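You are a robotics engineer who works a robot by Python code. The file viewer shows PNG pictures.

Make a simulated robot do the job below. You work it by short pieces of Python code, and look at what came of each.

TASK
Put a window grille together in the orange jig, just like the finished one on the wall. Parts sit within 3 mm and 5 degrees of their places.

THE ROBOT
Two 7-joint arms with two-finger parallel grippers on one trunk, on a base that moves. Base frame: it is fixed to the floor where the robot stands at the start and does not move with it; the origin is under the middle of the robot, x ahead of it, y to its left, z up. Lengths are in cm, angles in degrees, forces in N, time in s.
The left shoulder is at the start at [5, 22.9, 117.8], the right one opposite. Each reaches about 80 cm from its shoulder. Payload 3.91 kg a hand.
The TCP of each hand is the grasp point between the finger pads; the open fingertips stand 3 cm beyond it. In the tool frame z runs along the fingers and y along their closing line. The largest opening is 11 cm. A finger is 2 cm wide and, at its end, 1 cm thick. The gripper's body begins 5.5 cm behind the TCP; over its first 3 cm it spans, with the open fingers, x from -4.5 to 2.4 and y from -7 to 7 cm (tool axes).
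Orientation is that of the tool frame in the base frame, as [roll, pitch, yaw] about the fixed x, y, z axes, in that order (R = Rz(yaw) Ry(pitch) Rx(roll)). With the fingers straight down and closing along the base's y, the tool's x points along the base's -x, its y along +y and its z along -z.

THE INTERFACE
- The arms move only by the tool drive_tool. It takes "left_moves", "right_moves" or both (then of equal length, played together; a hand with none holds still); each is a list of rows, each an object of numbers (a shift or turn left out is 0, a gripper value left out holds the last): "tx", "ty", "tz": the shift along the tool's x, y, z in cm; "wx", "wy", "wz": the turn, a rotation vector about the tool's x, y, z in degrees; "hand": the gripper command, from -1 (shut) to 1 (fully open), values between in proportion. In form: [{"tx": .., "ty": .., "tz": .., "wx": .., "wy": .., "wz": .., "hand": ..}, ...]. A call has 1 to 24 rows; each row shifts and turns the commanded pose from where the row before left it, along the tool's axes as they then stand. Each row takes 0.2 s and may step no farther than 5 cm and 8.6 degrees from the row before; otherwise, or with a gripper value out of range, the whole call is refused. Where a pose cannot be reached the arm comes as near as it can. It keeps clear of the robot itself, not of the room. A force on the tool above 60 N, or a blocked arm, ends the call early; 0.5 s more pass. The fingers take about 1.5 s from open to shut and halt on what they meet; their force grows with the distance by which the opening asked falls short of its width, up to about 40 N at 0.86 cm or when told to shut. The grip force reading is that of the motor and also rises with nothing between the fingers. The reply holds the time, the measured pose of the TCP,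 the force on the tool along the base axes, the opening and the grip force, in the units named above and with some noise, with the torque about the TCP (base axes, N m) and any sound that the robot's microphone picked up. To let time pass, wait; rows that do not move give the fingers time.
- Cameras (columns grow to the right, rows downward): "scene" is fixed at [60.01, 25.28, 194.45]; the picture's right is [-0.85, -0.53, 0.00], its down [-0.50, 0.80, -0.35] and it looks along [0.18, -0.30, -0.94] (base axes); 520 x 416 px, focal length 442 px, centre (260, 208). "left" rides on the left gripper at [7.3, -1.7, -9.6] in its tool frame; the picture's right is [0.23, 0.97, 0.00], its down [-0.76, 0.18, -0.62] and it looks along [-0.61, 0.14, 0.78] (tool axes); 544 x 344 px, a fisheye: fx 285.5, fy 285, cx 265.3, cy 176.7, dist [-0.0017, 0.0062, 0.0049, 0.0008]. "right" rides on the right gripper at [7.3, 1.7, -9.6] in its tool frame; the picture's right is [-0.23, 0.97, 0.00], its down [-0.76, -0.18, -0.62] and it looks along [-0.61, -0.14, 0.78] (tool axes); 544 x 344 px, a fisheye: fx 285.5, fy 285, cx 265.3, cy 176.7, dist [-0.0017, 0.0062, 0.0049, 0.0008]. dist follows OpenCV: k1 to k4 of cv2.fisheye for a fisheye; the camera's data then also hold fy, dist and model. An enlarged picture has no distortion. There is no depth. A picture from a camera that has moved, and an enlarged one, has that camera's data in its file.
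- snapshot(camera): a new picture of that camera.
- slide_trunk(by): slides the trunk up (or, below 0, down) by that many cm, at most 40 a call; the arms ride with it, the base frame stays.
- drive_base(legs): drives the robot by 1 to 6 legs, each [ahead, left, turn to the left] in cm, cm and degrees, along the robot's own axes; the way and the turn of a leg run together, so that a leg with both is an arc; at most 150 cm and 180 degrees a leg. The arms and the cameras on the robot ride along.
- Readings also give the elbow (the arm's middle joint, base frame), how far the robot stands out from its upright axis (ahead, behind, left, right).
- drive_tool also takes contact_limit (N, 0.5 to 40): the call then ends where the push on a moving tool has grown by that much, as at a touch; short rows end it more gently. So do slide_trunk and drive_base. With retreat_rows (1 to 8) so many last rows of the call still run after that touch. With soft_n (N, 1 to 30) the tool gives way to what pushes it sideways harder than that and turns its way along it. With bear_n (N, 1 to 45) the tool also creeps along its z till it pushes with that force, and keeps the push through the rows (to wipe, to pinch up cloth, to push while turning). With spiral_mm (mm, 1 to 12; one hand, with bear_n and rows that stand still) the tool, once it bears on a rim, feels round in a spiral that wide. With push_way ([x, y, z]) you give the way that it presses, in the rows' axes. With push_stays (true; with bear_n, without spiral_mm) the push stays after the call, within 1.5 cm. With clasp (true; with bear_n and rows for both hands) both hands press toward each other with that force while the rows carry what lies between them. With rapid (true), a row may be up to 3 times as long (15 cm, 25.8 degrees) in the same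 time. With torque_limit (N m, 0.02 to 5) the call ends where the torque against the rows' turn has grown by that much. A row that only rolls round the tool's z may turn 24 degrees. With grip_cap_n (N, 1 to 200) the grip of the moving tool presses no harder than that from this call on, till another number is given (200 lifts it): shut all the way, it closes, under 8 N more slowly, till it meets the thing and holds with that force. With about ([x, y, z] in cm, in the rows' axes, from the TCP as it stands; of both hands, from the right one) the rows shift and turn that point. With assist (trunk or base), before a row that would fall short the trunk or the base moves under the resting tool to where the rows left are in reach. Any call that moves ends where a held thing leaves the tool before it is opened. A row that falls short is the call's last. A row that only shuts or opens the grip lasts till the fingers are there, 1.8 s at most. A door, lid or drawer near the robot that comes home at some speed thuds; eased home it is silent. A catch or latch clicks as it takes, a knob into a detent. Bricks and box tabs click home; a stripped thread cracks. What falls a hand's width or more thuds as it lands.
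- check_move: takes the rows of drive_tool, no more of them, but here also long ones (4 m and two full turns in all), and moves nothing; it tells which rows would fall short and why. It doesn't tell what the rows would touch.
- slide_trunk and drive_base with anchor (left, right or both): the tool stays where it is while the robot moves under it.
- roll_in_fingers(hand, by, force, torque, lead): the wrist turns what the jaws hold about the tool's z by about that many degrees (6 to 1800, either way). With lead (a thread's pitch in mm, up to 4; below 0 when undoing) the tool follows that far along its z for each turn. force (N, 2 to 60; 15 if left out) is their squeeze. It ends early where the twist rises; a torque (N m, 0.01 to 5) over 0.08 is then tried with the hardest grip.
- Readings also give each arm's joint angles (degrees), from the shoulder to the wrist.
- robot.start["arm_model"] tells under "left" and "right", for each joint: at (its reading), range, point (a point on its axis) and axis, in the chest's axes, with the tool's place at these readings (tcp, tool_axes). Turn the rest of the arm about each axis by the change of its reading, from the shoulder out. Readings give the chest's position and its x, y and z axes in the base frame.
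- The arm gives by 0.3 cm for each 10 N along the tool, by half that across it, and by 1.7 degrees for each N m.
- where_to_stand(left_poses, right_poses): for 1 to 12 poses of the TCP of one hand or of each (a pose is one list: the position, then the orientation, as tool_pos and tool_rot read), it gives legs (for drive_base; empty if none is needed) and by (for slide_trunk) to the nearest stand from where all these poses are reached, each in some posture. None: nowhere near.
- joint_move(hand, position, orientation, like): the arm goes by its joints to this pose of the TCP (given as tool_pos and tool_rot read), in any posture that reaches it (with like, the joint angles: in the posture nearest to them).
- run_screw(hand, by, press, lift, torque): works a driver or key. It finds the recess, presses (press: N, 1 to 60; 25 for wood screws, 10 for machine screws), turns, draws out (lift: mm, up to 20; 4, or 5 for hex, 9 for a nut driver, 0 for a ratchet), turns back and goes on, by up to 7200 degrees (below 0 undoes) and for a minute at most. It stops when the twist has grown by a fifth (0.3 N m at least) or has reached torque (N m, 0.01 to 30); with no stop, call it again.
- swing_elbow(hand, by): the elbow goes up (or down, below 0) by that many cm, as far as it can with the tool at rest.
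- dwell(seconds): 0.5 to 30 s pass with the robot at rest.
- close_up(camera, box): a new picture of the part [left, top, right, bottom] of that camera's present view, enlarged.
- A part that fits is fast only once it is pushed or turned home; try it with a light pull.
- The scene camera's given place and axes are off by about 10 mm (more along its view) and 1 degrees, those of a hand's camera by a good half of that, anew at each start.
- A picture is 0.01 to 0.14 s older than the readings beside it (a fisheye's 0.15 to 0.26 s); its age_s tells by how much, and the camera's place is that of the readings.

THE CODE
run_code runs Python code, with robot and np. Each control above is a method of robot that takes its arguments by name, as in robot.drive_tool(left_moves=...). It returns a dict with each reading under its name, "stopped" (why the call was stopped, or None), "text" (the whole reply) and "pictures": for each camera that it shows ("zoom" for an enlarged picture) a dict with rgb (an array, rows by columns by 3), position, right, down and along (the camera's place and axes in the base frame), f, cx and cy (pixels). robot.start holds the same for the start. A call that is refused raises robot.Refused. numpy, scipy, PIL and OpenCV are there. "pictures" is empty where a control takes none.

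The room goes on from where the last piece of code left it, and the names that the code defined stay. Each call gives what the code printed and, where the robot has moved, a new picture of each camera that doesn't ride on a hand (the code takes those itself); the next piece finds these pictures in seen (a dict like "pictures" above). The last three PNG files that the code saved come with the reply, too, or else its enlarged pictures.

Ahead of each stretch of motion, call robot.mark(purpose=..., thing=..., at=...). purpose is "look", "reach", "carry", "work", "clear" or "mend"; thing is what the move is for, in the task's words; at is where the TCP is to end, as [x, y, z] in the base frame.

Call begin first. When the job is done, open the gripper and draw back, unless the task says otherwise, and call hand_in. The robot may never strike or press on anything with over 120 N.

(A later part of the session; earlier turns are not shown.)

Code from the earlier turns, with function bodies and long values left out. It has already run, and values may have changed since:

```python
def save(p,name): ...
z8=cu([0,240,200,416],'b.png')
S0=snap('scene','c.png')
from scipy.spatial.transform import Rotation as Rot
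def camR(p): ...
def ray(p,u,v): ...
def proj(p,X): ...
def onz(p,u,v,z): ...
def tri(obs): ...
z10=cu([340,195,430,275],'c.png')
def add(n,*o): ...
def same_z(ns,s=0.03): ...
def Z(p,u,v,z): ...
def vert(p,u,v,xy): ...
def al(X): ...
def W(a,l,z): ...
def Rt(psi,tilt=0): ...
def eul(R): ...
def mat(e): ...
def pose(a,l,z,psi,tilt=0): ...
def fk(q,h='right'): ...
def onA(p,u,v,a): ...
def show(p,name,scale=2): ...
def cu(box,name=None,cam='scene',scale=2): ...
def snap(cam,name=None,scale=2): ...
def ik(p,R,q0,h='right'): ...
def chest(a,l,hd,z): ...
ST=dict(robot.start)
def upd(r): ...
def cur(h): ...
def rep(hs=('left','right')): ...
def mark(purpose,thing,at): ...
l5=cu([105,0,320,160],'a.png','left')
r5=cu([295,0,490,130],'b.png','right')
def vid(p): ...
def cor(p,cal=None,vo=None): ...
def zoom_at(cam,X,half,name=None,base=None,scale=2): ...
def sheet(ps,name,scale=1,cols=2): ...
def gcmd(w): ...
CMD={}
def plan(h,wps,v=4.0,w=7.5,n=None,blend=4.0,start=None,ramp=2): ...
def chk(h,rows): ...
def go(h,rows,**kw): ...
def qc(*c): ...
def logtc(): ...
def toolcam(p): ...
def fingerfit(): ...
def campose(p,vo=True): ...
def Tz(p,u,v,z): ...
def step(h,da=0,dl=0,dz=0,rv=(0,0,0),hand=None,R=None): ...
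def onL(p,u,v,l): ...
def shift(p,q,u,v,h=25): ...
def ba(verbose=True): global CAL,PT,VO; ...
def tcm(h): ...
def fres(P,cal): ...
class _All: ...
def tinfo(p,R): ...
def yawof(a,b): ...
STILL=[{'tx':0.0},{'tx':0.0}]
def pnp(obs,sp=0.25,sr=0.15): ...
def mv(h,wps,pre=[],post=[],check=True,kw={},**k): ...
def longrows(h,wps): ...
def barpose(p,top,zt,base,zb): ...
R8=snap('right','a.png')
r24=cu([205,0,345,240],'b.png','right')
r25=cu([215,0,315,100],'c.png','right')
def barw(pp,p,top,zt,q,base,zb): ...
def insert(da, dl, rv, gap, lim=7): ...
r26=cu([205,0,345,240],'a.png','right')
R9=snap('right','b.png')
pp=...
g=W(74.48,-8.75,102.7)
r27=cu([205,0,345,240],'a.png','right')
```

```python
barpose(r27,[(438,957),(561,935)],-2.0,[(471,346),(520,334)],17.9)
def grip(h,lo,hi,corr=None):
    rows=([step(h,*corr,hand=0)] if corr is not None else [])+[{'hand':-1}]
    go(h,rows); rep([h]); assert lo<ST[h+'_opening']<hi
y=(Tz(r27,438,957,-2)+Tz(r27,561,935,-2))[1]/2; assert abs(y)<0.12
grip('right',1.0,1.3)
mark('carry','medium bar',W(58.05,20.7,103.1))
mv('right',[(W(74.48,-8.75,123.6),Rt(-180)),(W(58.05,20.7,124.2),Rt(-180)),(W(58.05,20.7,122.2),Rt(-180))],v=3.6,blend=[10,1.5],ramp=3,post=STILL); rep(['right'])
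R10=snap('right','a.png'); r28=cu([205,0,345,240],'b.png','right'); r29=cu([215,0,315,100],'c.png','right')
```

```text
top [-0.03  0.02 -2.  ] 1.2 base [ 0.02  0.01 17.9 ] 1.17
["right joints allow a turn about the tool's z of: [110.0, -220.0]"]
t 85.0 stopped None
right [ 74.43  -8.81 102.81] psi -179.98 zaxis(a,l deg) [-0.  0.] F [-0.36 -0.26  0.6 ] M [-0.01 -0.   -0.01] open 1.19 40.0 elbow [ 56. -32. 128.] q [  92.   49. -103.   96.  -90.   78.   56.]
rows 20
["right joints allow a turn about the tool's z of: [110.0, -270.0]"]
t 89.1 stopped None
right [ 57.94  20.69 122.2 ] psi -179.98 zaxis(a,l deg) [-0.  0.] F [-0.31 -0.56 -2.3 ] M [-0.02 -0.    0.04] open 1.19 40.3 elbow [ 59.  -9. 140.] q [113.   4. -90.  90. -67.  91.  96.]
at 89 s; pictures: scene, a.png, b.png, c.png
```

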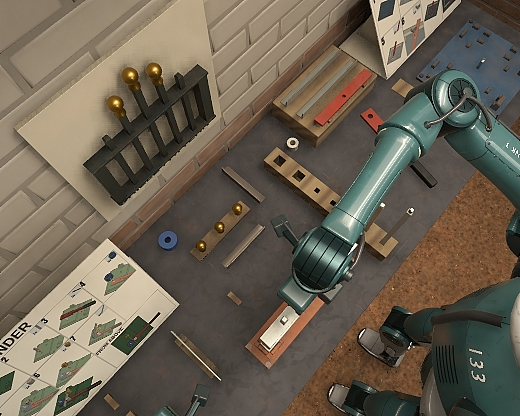

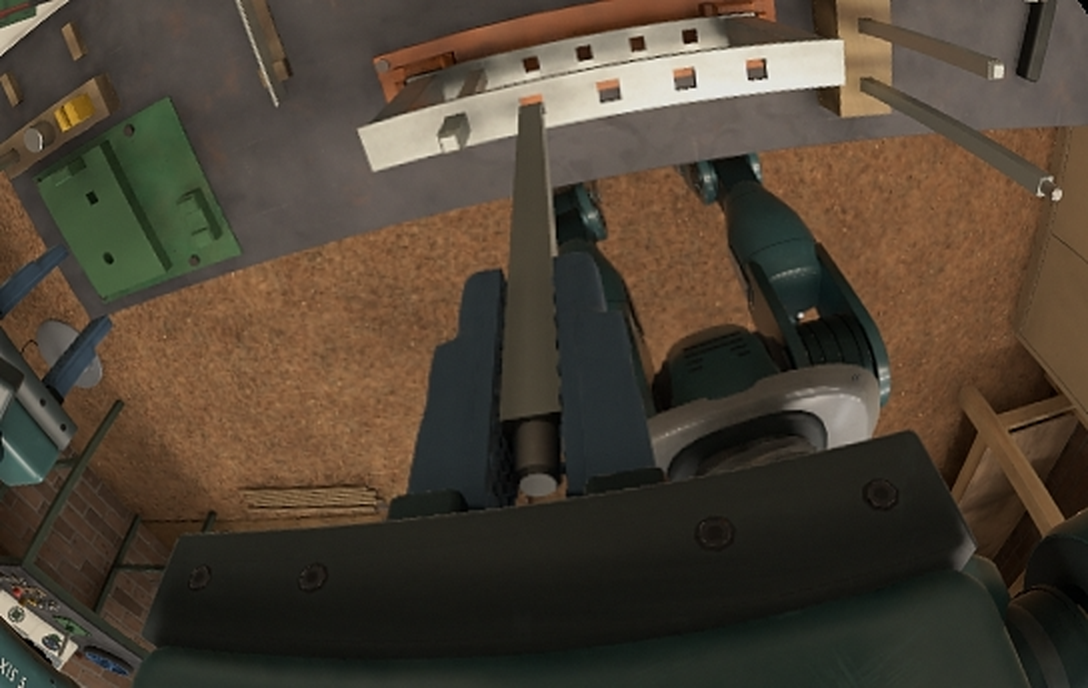

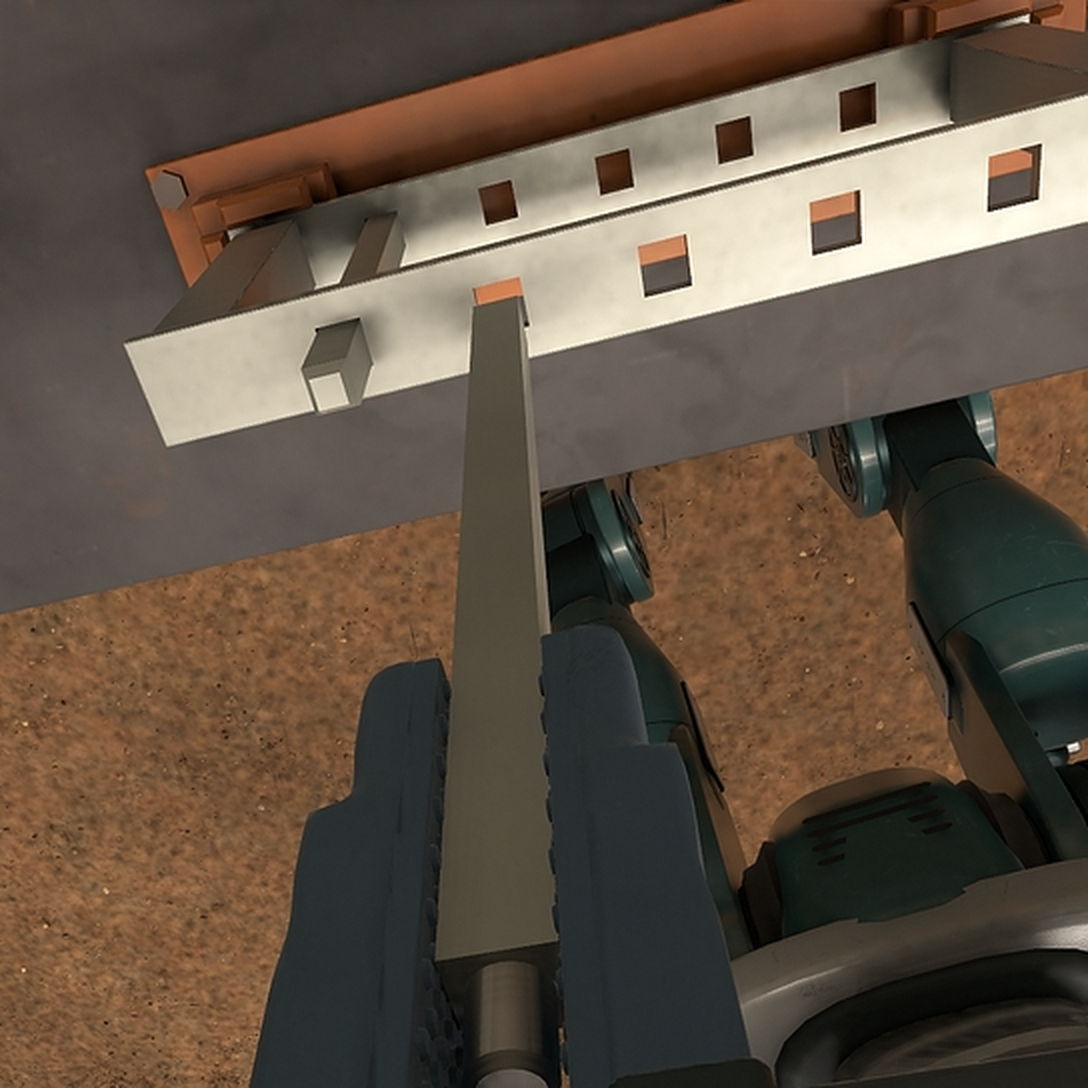

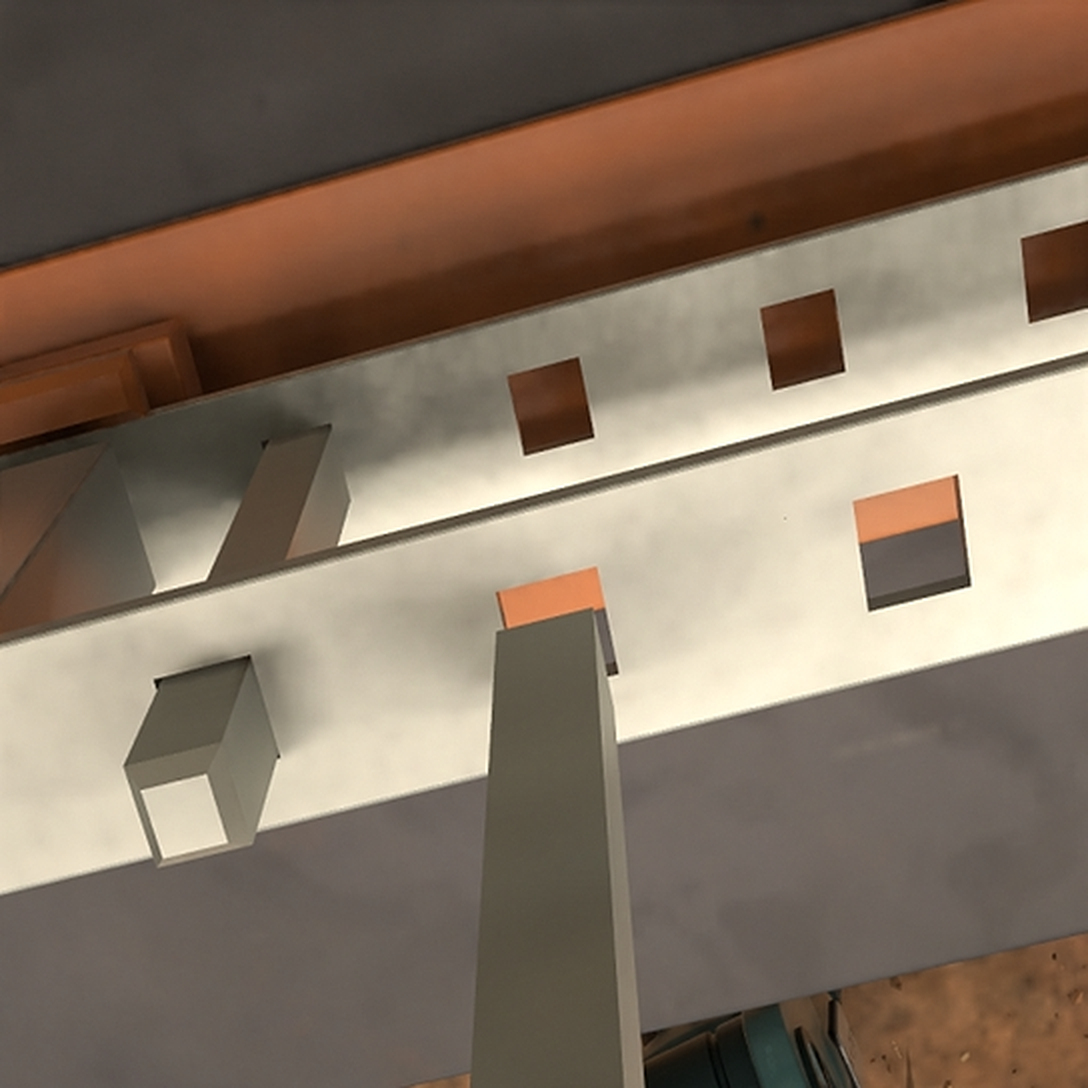

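```python
pp=pnp([(r29,'s_h4',*qc((507,376),(579,357),(594,437),(524,455))),(r29,'s_h3',*qc((760,308),(834,288),(846,371),(772,390))),(r28,'s_h2',734,139),(r28,'s_h1',858,107),(r29,'T3',*qc((853,501),(958,474),(971,585),(868,611))),(r28,'T2',835,221),(r28,'T1',1014,177),(r28,'b_fl',168,190),(R10,'bar2',998,70)],sr=0.3)
T,B,lean=barw(pp,r28,[(434,963),(557,941)],-2.0,r29,[(497,632),(593,608)],22.0)
Hh=(al(Z(r29,496,592,98.9))+al(Z(r29,619,673,98.9)))/2; print('hole',Hh)
print('short top',vert(r29,*qc((140,791),(206,773),(228,843),(163,860)),W(58.05,25.22,0)))
PT['bar1']=tri([(cor(R10),1058/2,194/2),(cor(z10),801/2,153/2)])[0]; print('bar1',al(PT['bar1']))
d=Hh-B; d[0]-=0.02; assert np.hypot(*d[:2])<0.3 and np.abs(lean).max()<0.35
insert(d[0],d[1],(0,0,0),B[2]-0.4-98.9)
r30=cu([205,0,345,240],'a.png','right'); R11=snap('right','b.png')
```

```text
pnp [-0.24 -0.23 -0.04  0.01  0.09 -0.02] res [0.3 1.1 0.  0.3 0.2 0.7 0.3 0.5 0.1 0.7 0.1 1.3 0.1 0.9 0.6 1.1 0.4 1.9]
TCP pos [ 58.07  20.78 122.24] psi 179.98 tilt [ 0.01 -0.09]
tool [-0.1  -0.04 -2.  ] [-0.12 -0.02 22.  ] 1.19 world [ 57.96  20.82 124.24] [ 57.95  20.76 100.24] lean [-0.03 -0.14]
hole [58.05 20.7  98.9 ]
short top (array([ 61.41,  15.26, 102.83]), np.float64(0.021819381098457245))
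bar1 [ 52.52  -8.77 108.9 ]
["right joints allow a turn about the tool's z of: [70.0, -270.0]", "stopped in row 15 (right hand): the force on the tool changed by as much as was asked; the commanded pose now lies on the row's line, as far along as the tool got"]
t 98.2 stopped stopped in row 15 (right hand): the force on the tool changed by as much as was asked; the commanded pose now lies on the row's line, as far along as the tool got
right [ 58.15  20.7  103.32] psi -179.98 zaxis(a,l deg) [-0.  0.] F [ 0.46  0.28 -1.9 ] M [0.01 0.02 0.02] open 1.19 39.8 elbow [ 61.  -8. 131.] q [  96.    2. -106.   95.  -85.   74.  101.]
sank 18.88 expected 19.14
at 98 s; pictures: scene, a.png, b.png
```

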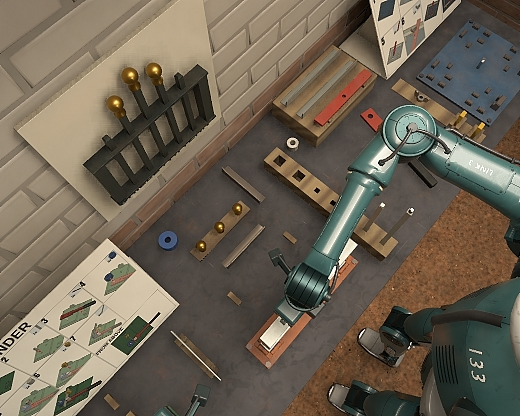

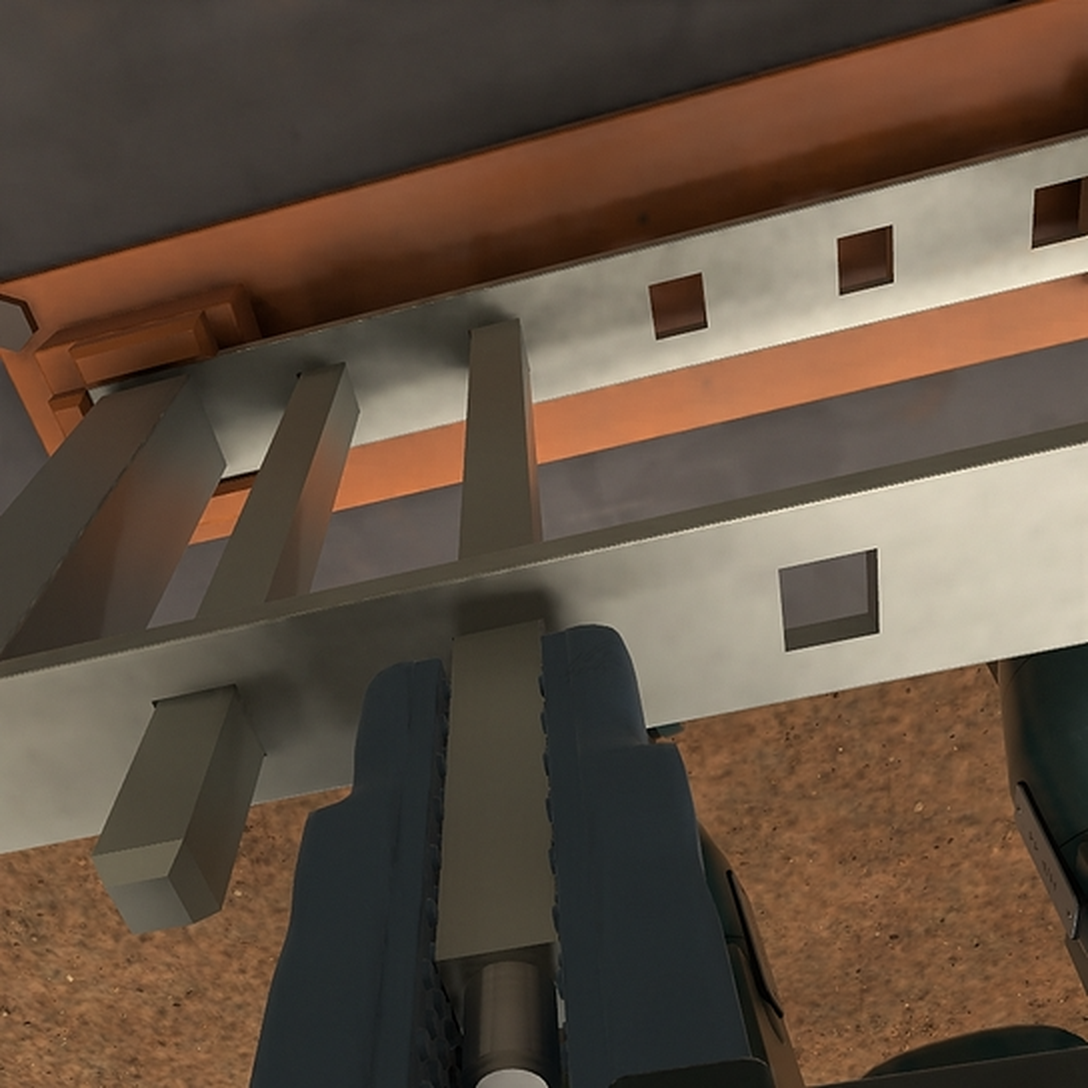

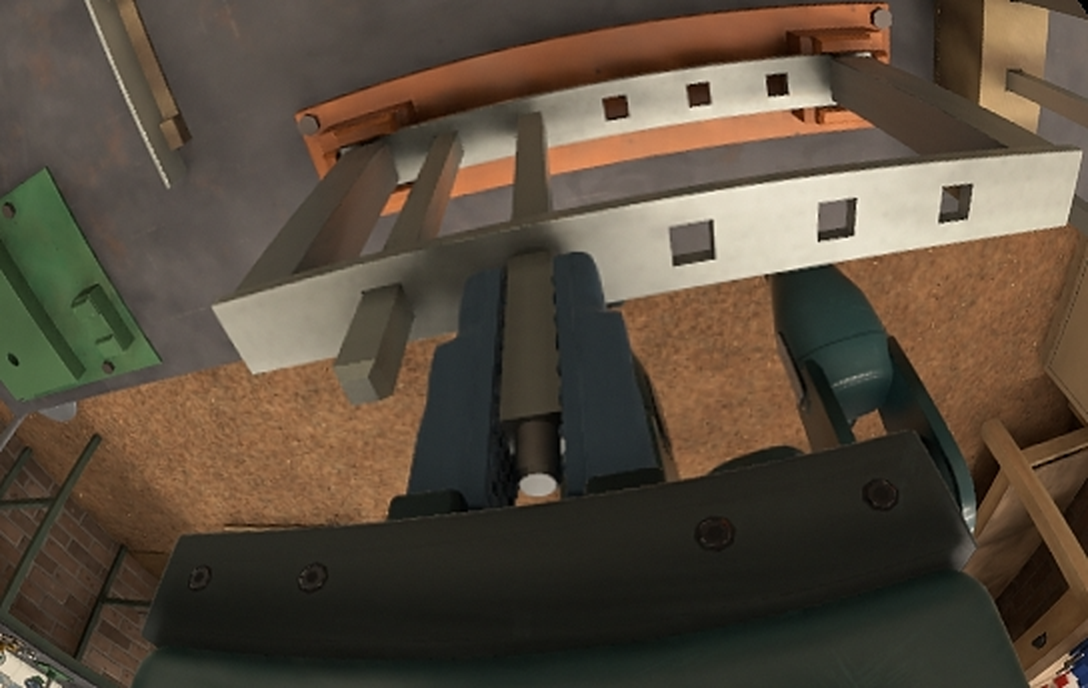

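```python
pp=pnp([(r30,'s_h3',678,306),(r30,'s_h2',865,260),(R11,'s_h1',777,85),(r30,'T3',*qc((779,570),(877,547),(879,633),(785,651))),(R11,'T2',837,219),(R11,'T1',956,203),(R11,'b_fl',309,125),(R11,'b_fr',883,19)],sr=0.3)
CMD['right']=(W(58.13,20.68,103.25),Rt(-180))
mark('clear','medium bar',W(58.13,20.68,111))
go('right',[{'hand':gcmd(3.0)}])
g=W(63.47,-8.75,102.7)
mark('reach','medium bar',g)
mv('right',[(W(58.13,20.68,114),Rt(-180)),(W(63.47,-8.75,114),Rt(-180)),(g,Rt(-180))],v=3.8,blend=[4.5,4.5],ramp=3,post=STILL)
rep(['right'])
r31=cu([205,0,345,240],'a.png','right')
```

```text
pnp [-0.25 -0.28 -0.13 -0.08  0.17 -0.03] res [0.  0.3 0.3 0.  0.9 0.3 0.1 0.8 0.6 1.3 0.5 0.2 1.8 0.7 0.7 0.1]
TCP pos [ 58.19  20.71 103.19] psi -179.95 tilt [-0.14 -0.11]
["right joints allow a turn about the tool's z of: [70.0, -270.0]"]
rows 18
["right joints allow a turn about the tool's z of: [100.0, -240.0]"]
t 102.4 stopped None
right [ 63.36  -8.89 102.51] psi -179.98 zaxis(a,l deg) [ 0.  -0.1] F [-0.92  0.66  0.5 ] M [ 0.   -0.01  0.03] open 2.98 0.0 elbow [ 53. -36. 129.] q [  96.   58. -110.  122.  -95.   76.   73.]
at 102 s; pictures: scene, a.png
```

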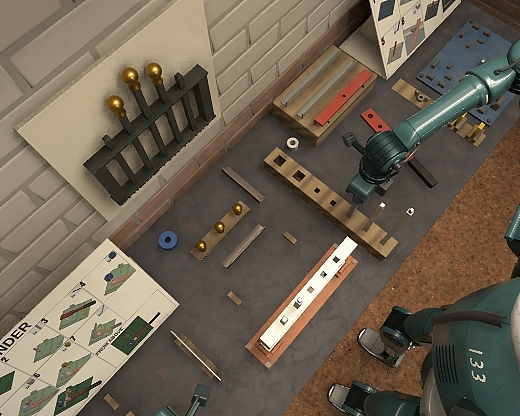

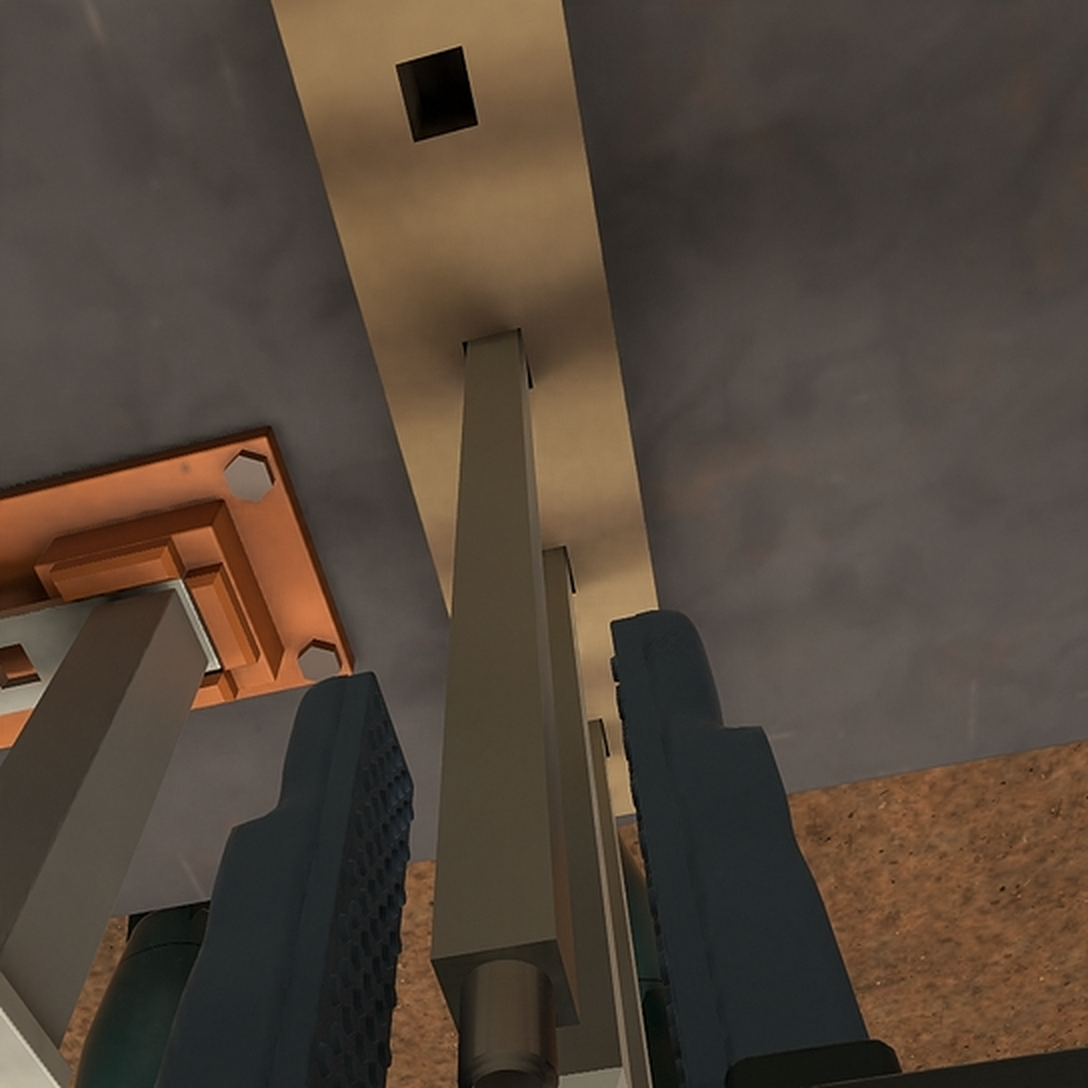

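```python
barpose(r31,[(432,960),(556,938)],-2.05,[(467,341),(516,329)],17.85)
grip('right',1.0,1.3)
mark('carry','medium bar',W(58.08,11.68,103.2))
mv('right',[(W(63.47,-8.75,123.8),Rt(-180)),(W(58.08,11.68,124.2),Rt(-180)),(W(58.08,11.68,122.2),Rt(-180))],v=3.4,blend=[7,1.5],ramp=3,post=STILL); rep(['right'])
R12=snap('right','a.png'); r32=cu([205,0,345,240],'b.png','right'); r33=cu([215,0,315,100],'c.png','right')
```

```text
top [-0.01 -0.03 -2.05] 1.2 base [ 0.16 -0.05 17.85] 1.17
["right joints allow a turn about the tool's z of: [100.0, -240.0]"]
t 103.2 stopped None
right [ 63.37  -8.89 102.52] psi -179.98 zaxis(a,l deg) [-0.  0.] F [ 0.22 -1.28 -1.1 ] M [-0.02 -0.03  0.  ] open 1.16 39.6 elbow [ 53. -36. 129.] q [  96.   58. -110.  122.  -95.   76.   73.]
rows 18
["right joints allow a turn about the tool's z of: [120.0, -270.0]"]
t 106.9 stopped None
right [ 57.94  11.64 122.13] psi -179.98 zaxis(a,l deg) [-0.1 -0. ] F [-0.07 -0.21 -2.8 ] M [-0.02  0.03  0.04] open 1.16 40.0 elbow [ 59. -19. 141.] q [117.  20. -94. 107. -64.  88.  95.]
at 107 s; pictures: scene, a.png, b.png, c.png
```

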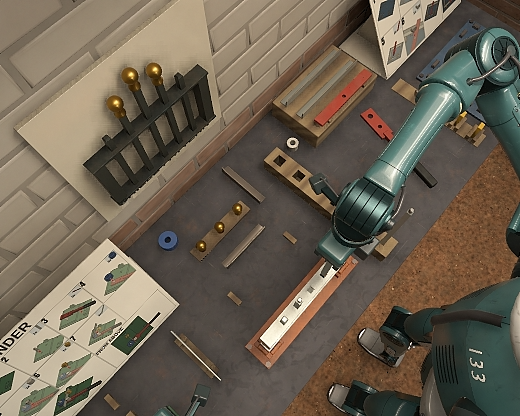

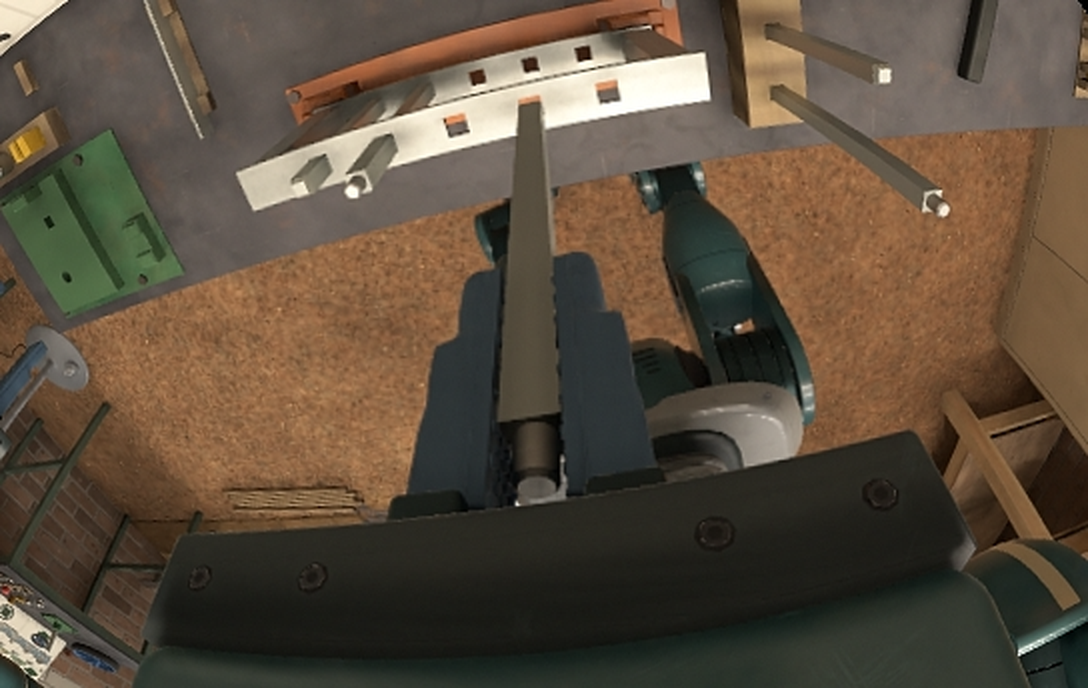

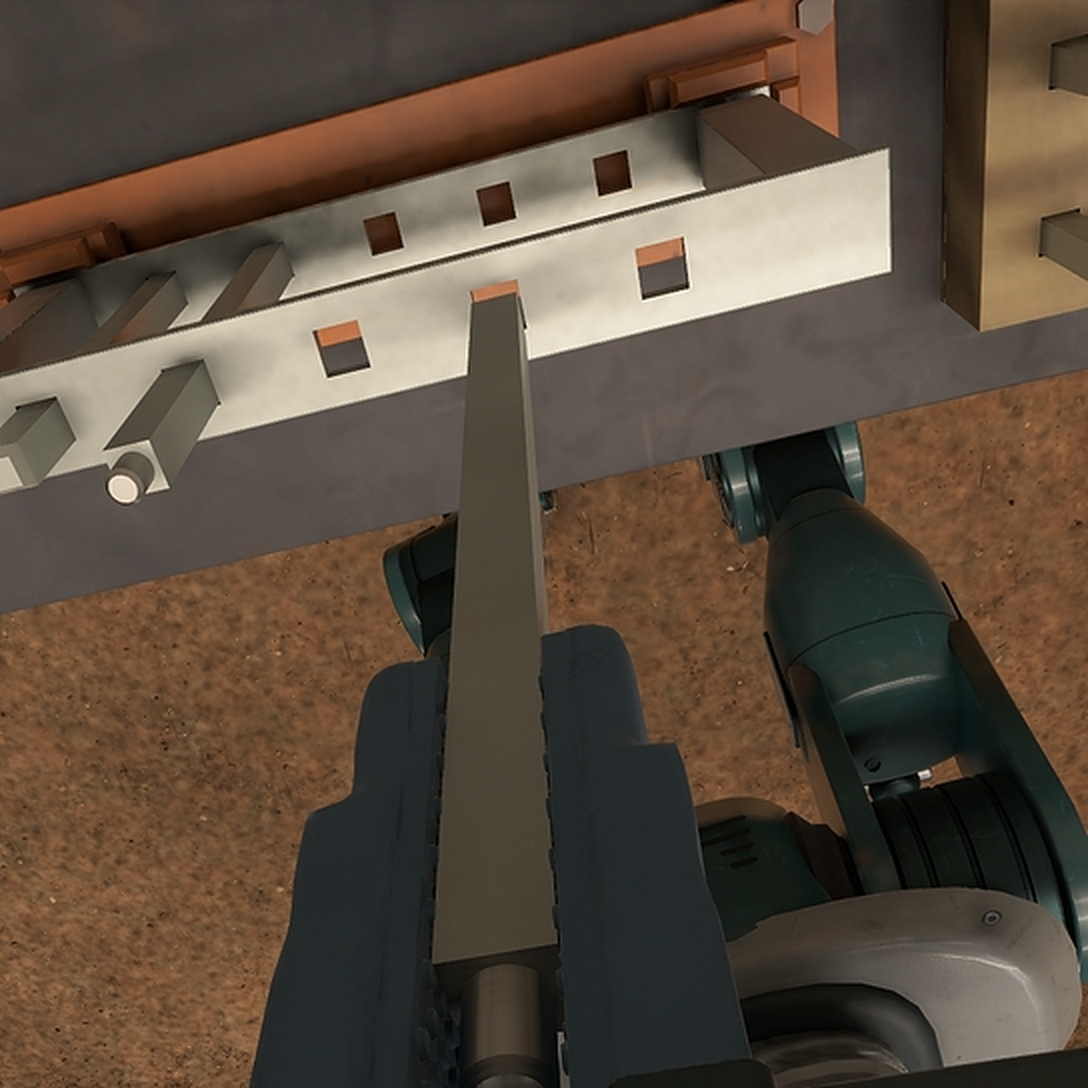

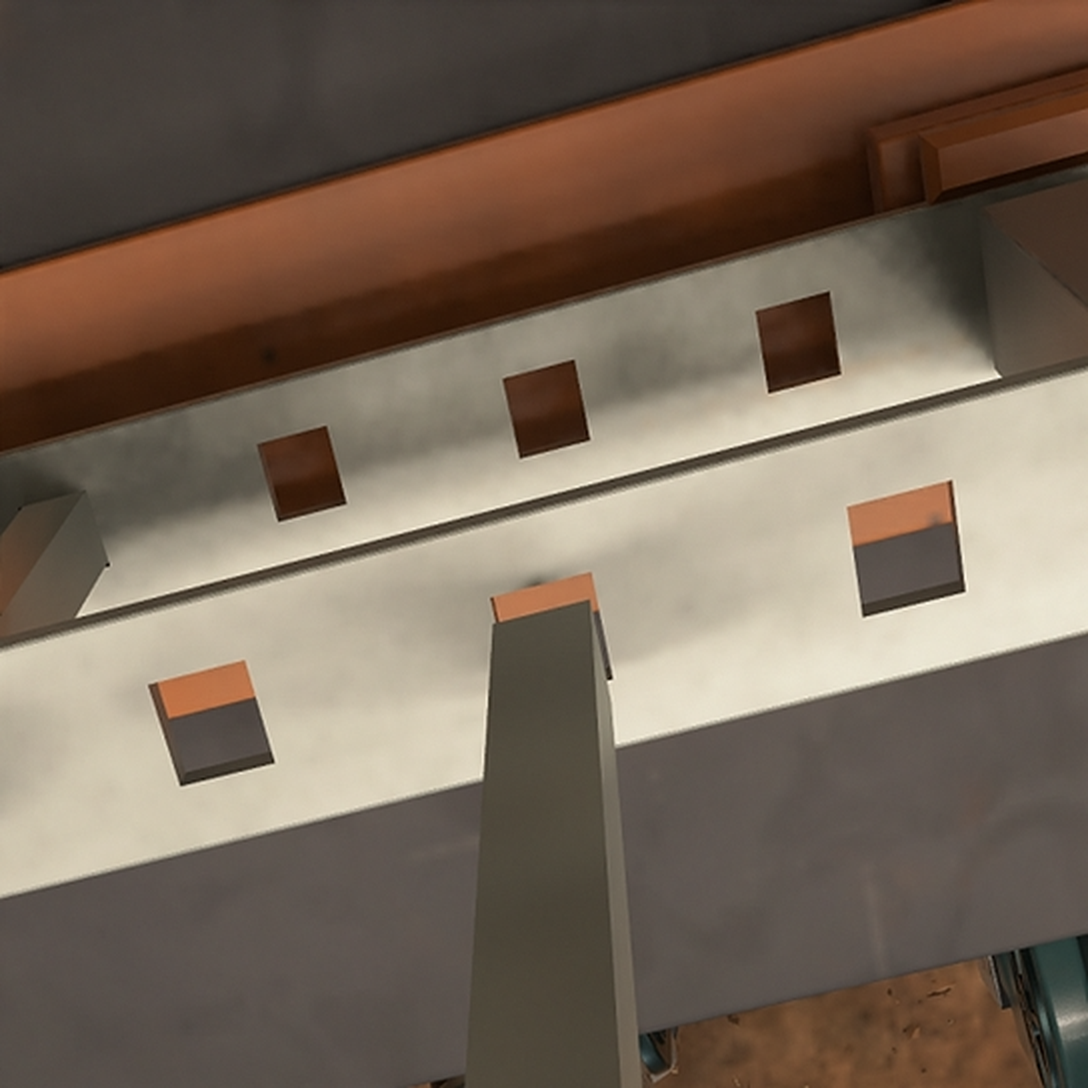

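```python
pp=pnp([(r33,'s_h3',*qc((257,444),(327,426),(347,504),(278,522))),(r33,'s_h2',*qc((502,379),(574,360),(590,440),(520,458))),(r33,'s_h1',*qc((755,311),(830,291),(841,374),(767,393))),(r33,'T3',*qc((148,685),(245,660),(274,763),(180,786))),(r33,'T1',*qc((847,507),(953,480),(966,591),(863,617))),(r32,'b_fr',815,15),(R12,'b_fl',293,97),(R12,'bar2',885,74),(R12,'bar1',943,210)],sr=0.3)
T,B,lean=barw(pp,r32,[(432,965),(555,944)],-2.1,r33,[(493,625),(588,601)],21.95)
Hh=(al(Z(r33,490,597,98.9))+al(Z(r33,613,679,98.9)))/2; print('hole',Hh)
print('medium top',al(vert(r32,123,488,W(58.05,20.72,0))[0]))
rv=np.array([-lean[1],lean[0],0])*(np.abs(lean).max()>0.25)*0.7
d=Hh-B; d[0]-=0.02; d[:2]+=np.radians([rv[1],-rv[0]])*22; print(d,rv); assert np.hypot(*d[:2])<0.3 and np.abs(lean).max()<0.5
insert(d[0],d[1],rv,B[2]-0.4-98.9)
r34=cu([205,0,345,240],'a.png','right'); R13=snap('right','b.png')
```

```text
pnp [-0.33 -0.13 -0.17 -0.03  0.23 -0.04] res [0.3 0.7 0.  0.3 0.1 0.3 0.5 0.4 0.7 0.9 0.9 2.5 0.2 0.9 1.  3.1 0.4 0.5]
TCP pos [ 58.17  11.68 122.24] psi -179.94 tilt [-0.07 -0.11]
tool [-0.03 -0.04 -2.1 ] [-0.02 -0.05 21.95] 1.18 world [ 58.14  11.73 124.34] [ 58.12  11.69 100.29] lean [-0.04 -0.08]
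hole [58.07 11.69 98.9 ]
medium top [ 58.08  20.74 106.34]
[-0.07 -0.   -1.39] [ 0. -0.  0.]
["right joints allow a turn about the tool's z of: [70.0, -270.0]", "stopped in row 15 (right hand): the force on the tool changed by as much as was asked; the commanded pose now lies on the row's line, as far along as the tool got"]
t 116.1 stopped stopped in row 15 (right hand): the force on the tool changed by as much as was asked; the commanded pose now lies on the row's line, as far along as the tool got
right [ 57.95  11.8  103.14] psi -179.98 zaxis(a,l deg) [-0.1 -0. ] F [-0.25  0.87 -1.7 ] M [0.03 0.05 0.02] open 1.16 39.9 elbow [ 62. -16. 132.] q [ 100.   17. -110.  112.  -88.   70.  102.]
sank 18.99 expected 19.19
at 116 s; pictures: scene, a.png, b.png
```

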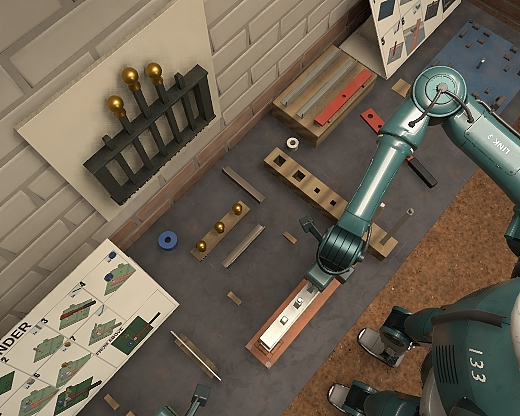

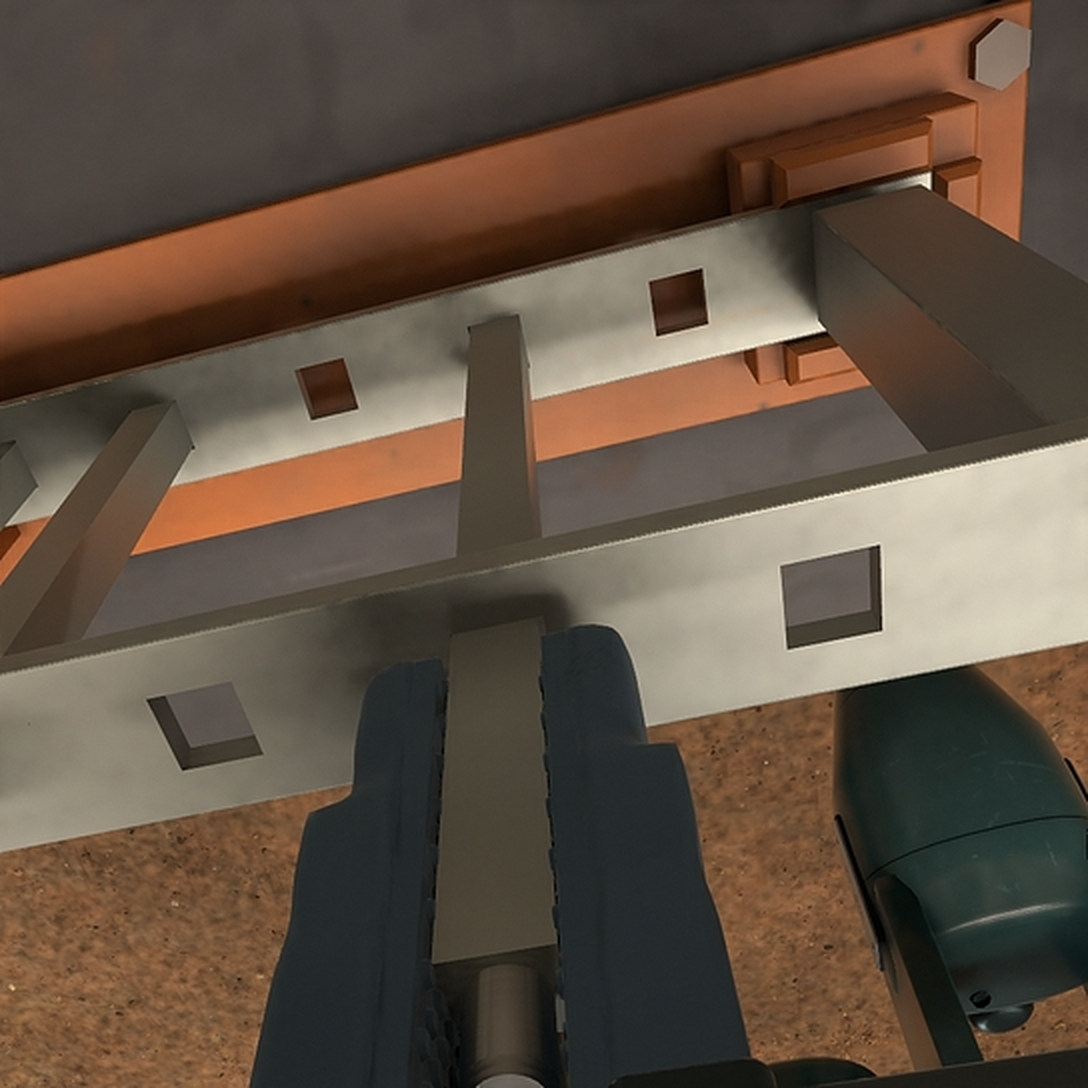

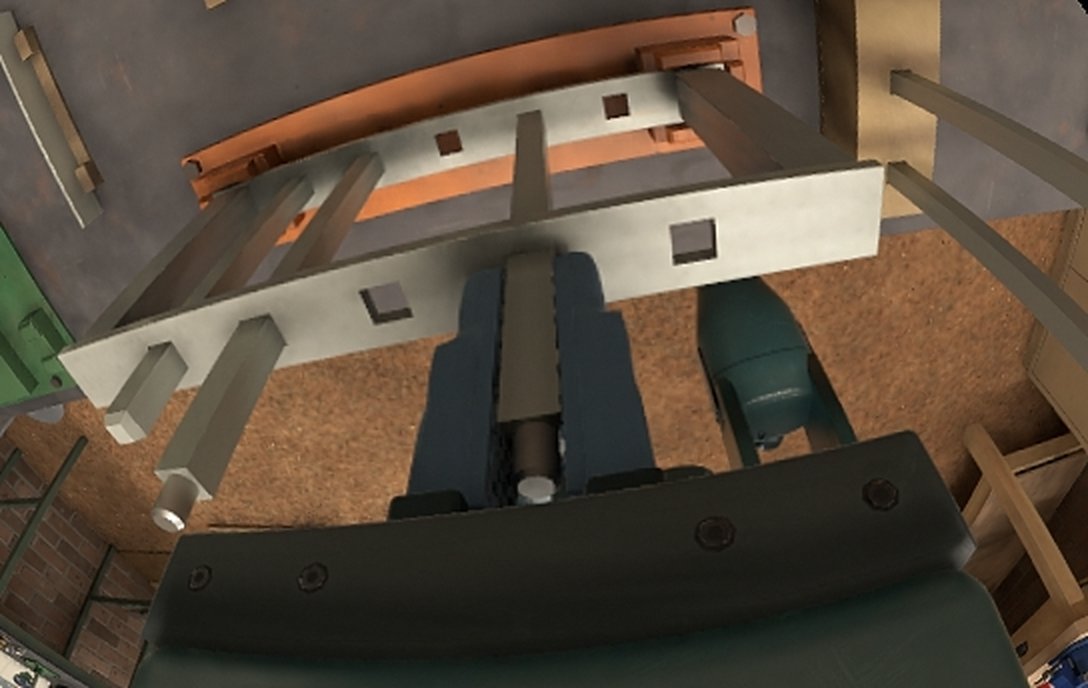

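```python
c=tri([(cor(z8),848/2,304/2),(cor(l5),846/2,872/2),(cor(r5),751/2,907/2)]); print('board front corner',al(c[0]),c[1])
print('board top corner',onL(S0,218,477,al(c[0])[1]))
pp=pnp([(r34,'s_h3',326,388),(r34,'s_h1',678,302),(r34,'T1',*qc((780,567),(880,544),(882,630),(787,649))),(r34,'T3',*qc((146,700),(232,681),(263,754),(181,770))),(r34,'b_fr',1002,56),(R13,'b_fl',192,168)][:5],sr=0.3)
print(ST['robot x, y, heading'],al(ST['chest position']))
```

```text
board front corner [81.65 37.79 80.18] [0.03, 0.02, 0.02]
board top corner [ 97.83  37.79 103.08]
pnp [-0.16 -0.33 -0.08 -0.15  0.32 -0.05] res [0.6 0.8 0.2 0.2 0.2 0.2 0.2 0.2 0.9 0.2]
TCP pos [ 58.13  11.7  103.08] psi -179.80 tilt [-0.28 -0.15]
[23.45, 3.97, 0.2] [ 22.56   7.62 127.7 ]
at 116 s; pictures: none, as the robot has not moved
```

```python
CMD['right']=(W(58.08,11.69,103.12),Rt(-180))
mark('clear','medium bar',W(58.08,11.69,115))
mv('right',[(W(58.08,11.69,115),Rt(-180))],pre=[{'hand':gcmd(3.0)}],v=3.8,ramp=2)
mark('reach','long bar',W(52.52,-8.76,105.7))
r=upd(robot.drive_base(legs=[[3.36,2.4,-21]])); print(r['stopped'],r['robot x, y, heading'],al(r['chest position'])); rep()
R14=snap('right','a.png'); L4=snap('left','b.png')
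```

```text
rows 7
["right joints allow a turn about the tool's z of: [120.0, -270.0]"]
stopped in leg 1: the robot was blocked (the scanner: something stands in the base's way); the commanded pose is now the measured one [26.71, 5.96, -19.3] [ 25.61   9.86 127.54]
t 124.2 stopped stopped in leg 1: the robot was blocked (the scanner: something stands in the base's way); the commanded pose is now the measured one
left [ 73.64  41.26 107.99] psi 71.12 zaxis(a,l deg) [ 0.03 -0.22] F [-0.61 -0.    0.2 ] M [ 0.02 -0.01  0.03] open 5.01 0.0 elbow [ 49.  59. 130.] q [ 101.   74. -104.  105.  -88.   86.  -69.]
right [ 60.25   2.01 114.93] psi 160.92 zaxis(a,l deg) [-0.19  0.07] F [-0.58 -0.2  -0.5 ] M [-0.02 -0.    0.01] open 2.99 0.1 elbow [ 53. -27. 138.] q [110.  20. -99. 112. -73.  82.  98.]
at 124 s; pictures: scene, a.png, b.png
```

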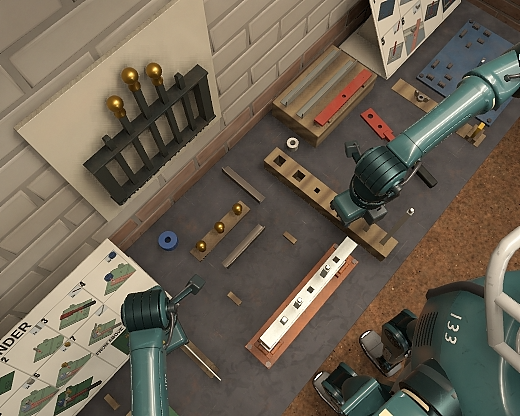

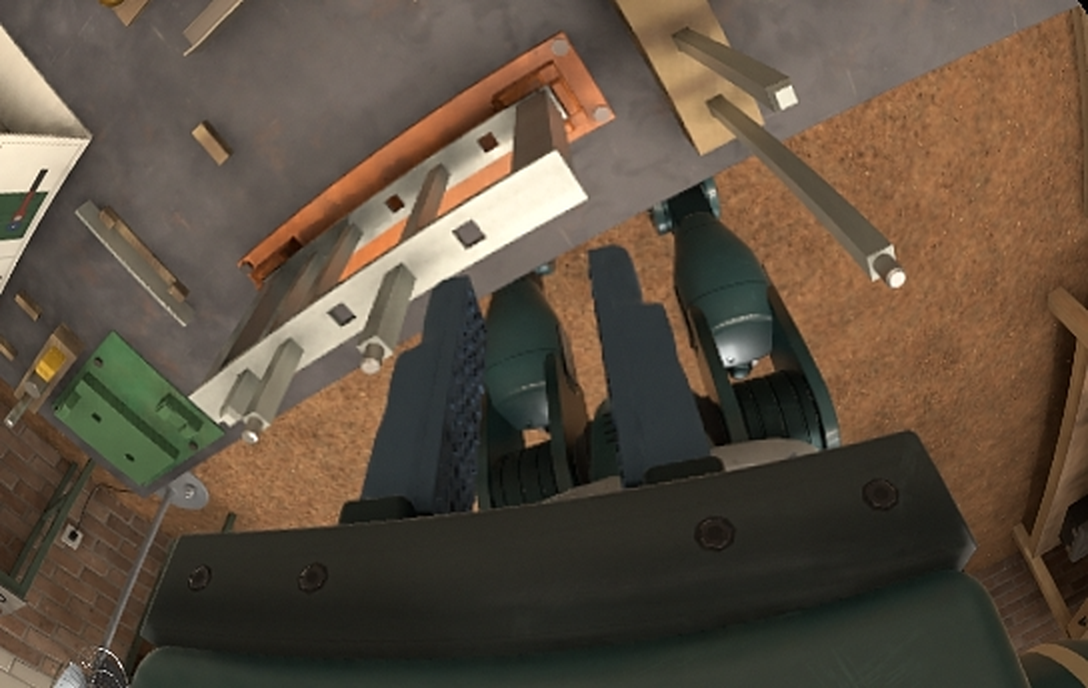

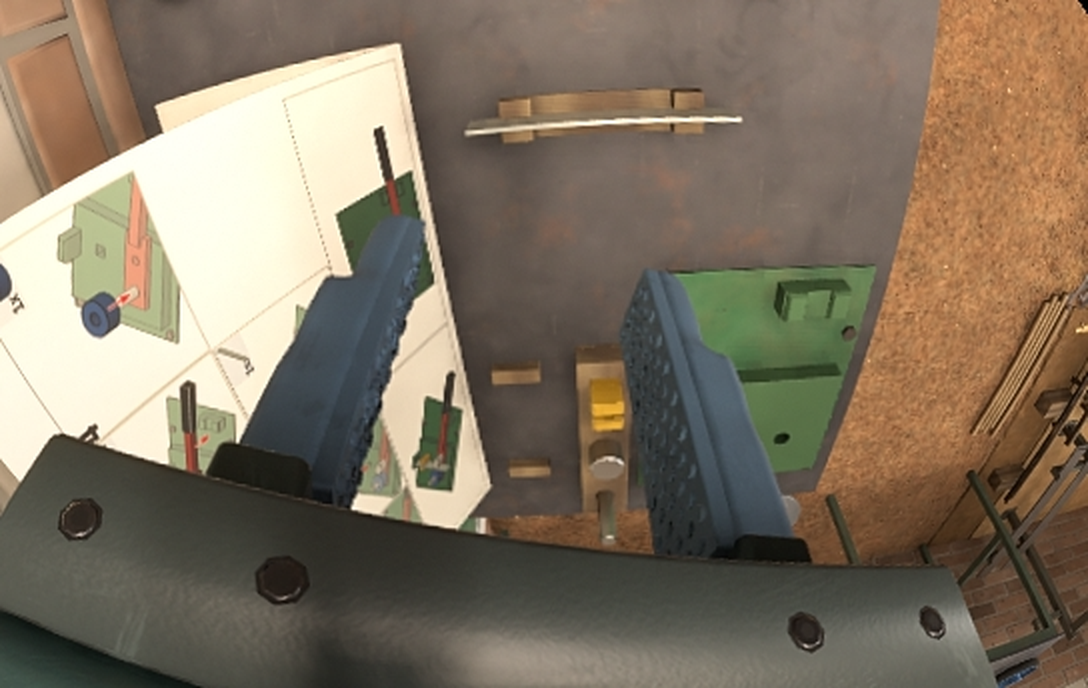

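```python
pp=pnp([(R14,'s_h1',488,142),(R14,'s_h3',394,203),(R14,'T1',469,234),(R14,'T3',342,314),(R14,'b_fr',560,47),(R14,'b_nr',601,114),(R14,'bar2',786,97),(R14,'bar1',897,279)],sr=0.3)
print(tinfo(*cur('right')))
CMD['right']=((pp[0]+cur('right')[0])/2,Rot.from_matrix(np.array([pp[1],cur('right')[1]])).mean().as_matrix())
g=W(52.5,-8.76,105.7)
chk('right',longrows('right',[(W(*x),Rt(-180)) for x in [(52.5,-8.76,115),(52.5,-8.76,105.7),(52.5,-8.76,134),(58,16.2,134),(58,16.2,106),(58,16.2,116),(58,-8.7,112),(58,-8.7,102),(58,-8.7,123),(58,7.2,123),(58,7.2,102.5)]]))
```

```text
pnp [-0.16 -0.3  -0.13 -0.08  0.17 -0.01] res [0.  0.1 0.4 0.6 0.2 0.5 1.1 0.6 0.3 0.3 1.  0.4 0.1 0.9 0.1 0.9]
TCP pos [ 60.41   2.   114.92] psi 160.94 tilt [-0.17 -0.14]
pos [ 60.25   2.01 114.93] psi 160.92 tilt [-0.19  0.07]
11 every row is in reach
at 124 s; pictures: scene
```

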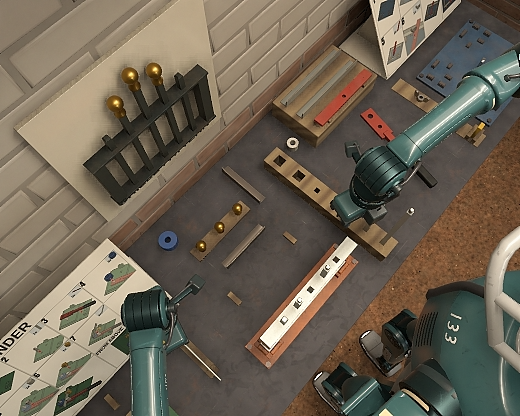

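```python
mv('right',[(W(52.5,-8.76,115.5),Rt(-180)),(g,Rt(-180))],v=3.0,blend=3,ramp=3,post=STILL)
rep(['right'])
r35=cu([205,0,345,240],'a.png','right')
```

```text
rows 13
["right joints allow a turn about the tool's z of: [90.0, -250.0]", 'stops so far: 1']
t 126.8 stopped None
right [ 52.41  -8.67 105.56] psi 179.92 zaxis(a,l deg) [0.2 0.1] F [-0.76 -0.33 -0.2 ] M [0.03 0.01 0.  ] open 2.99 0.0 elbow [ 46. -37. 131.] q [ 100.   45. -108.  137.  -93.   77.   82.]
at 127 s; pictures: scene, a.png
```

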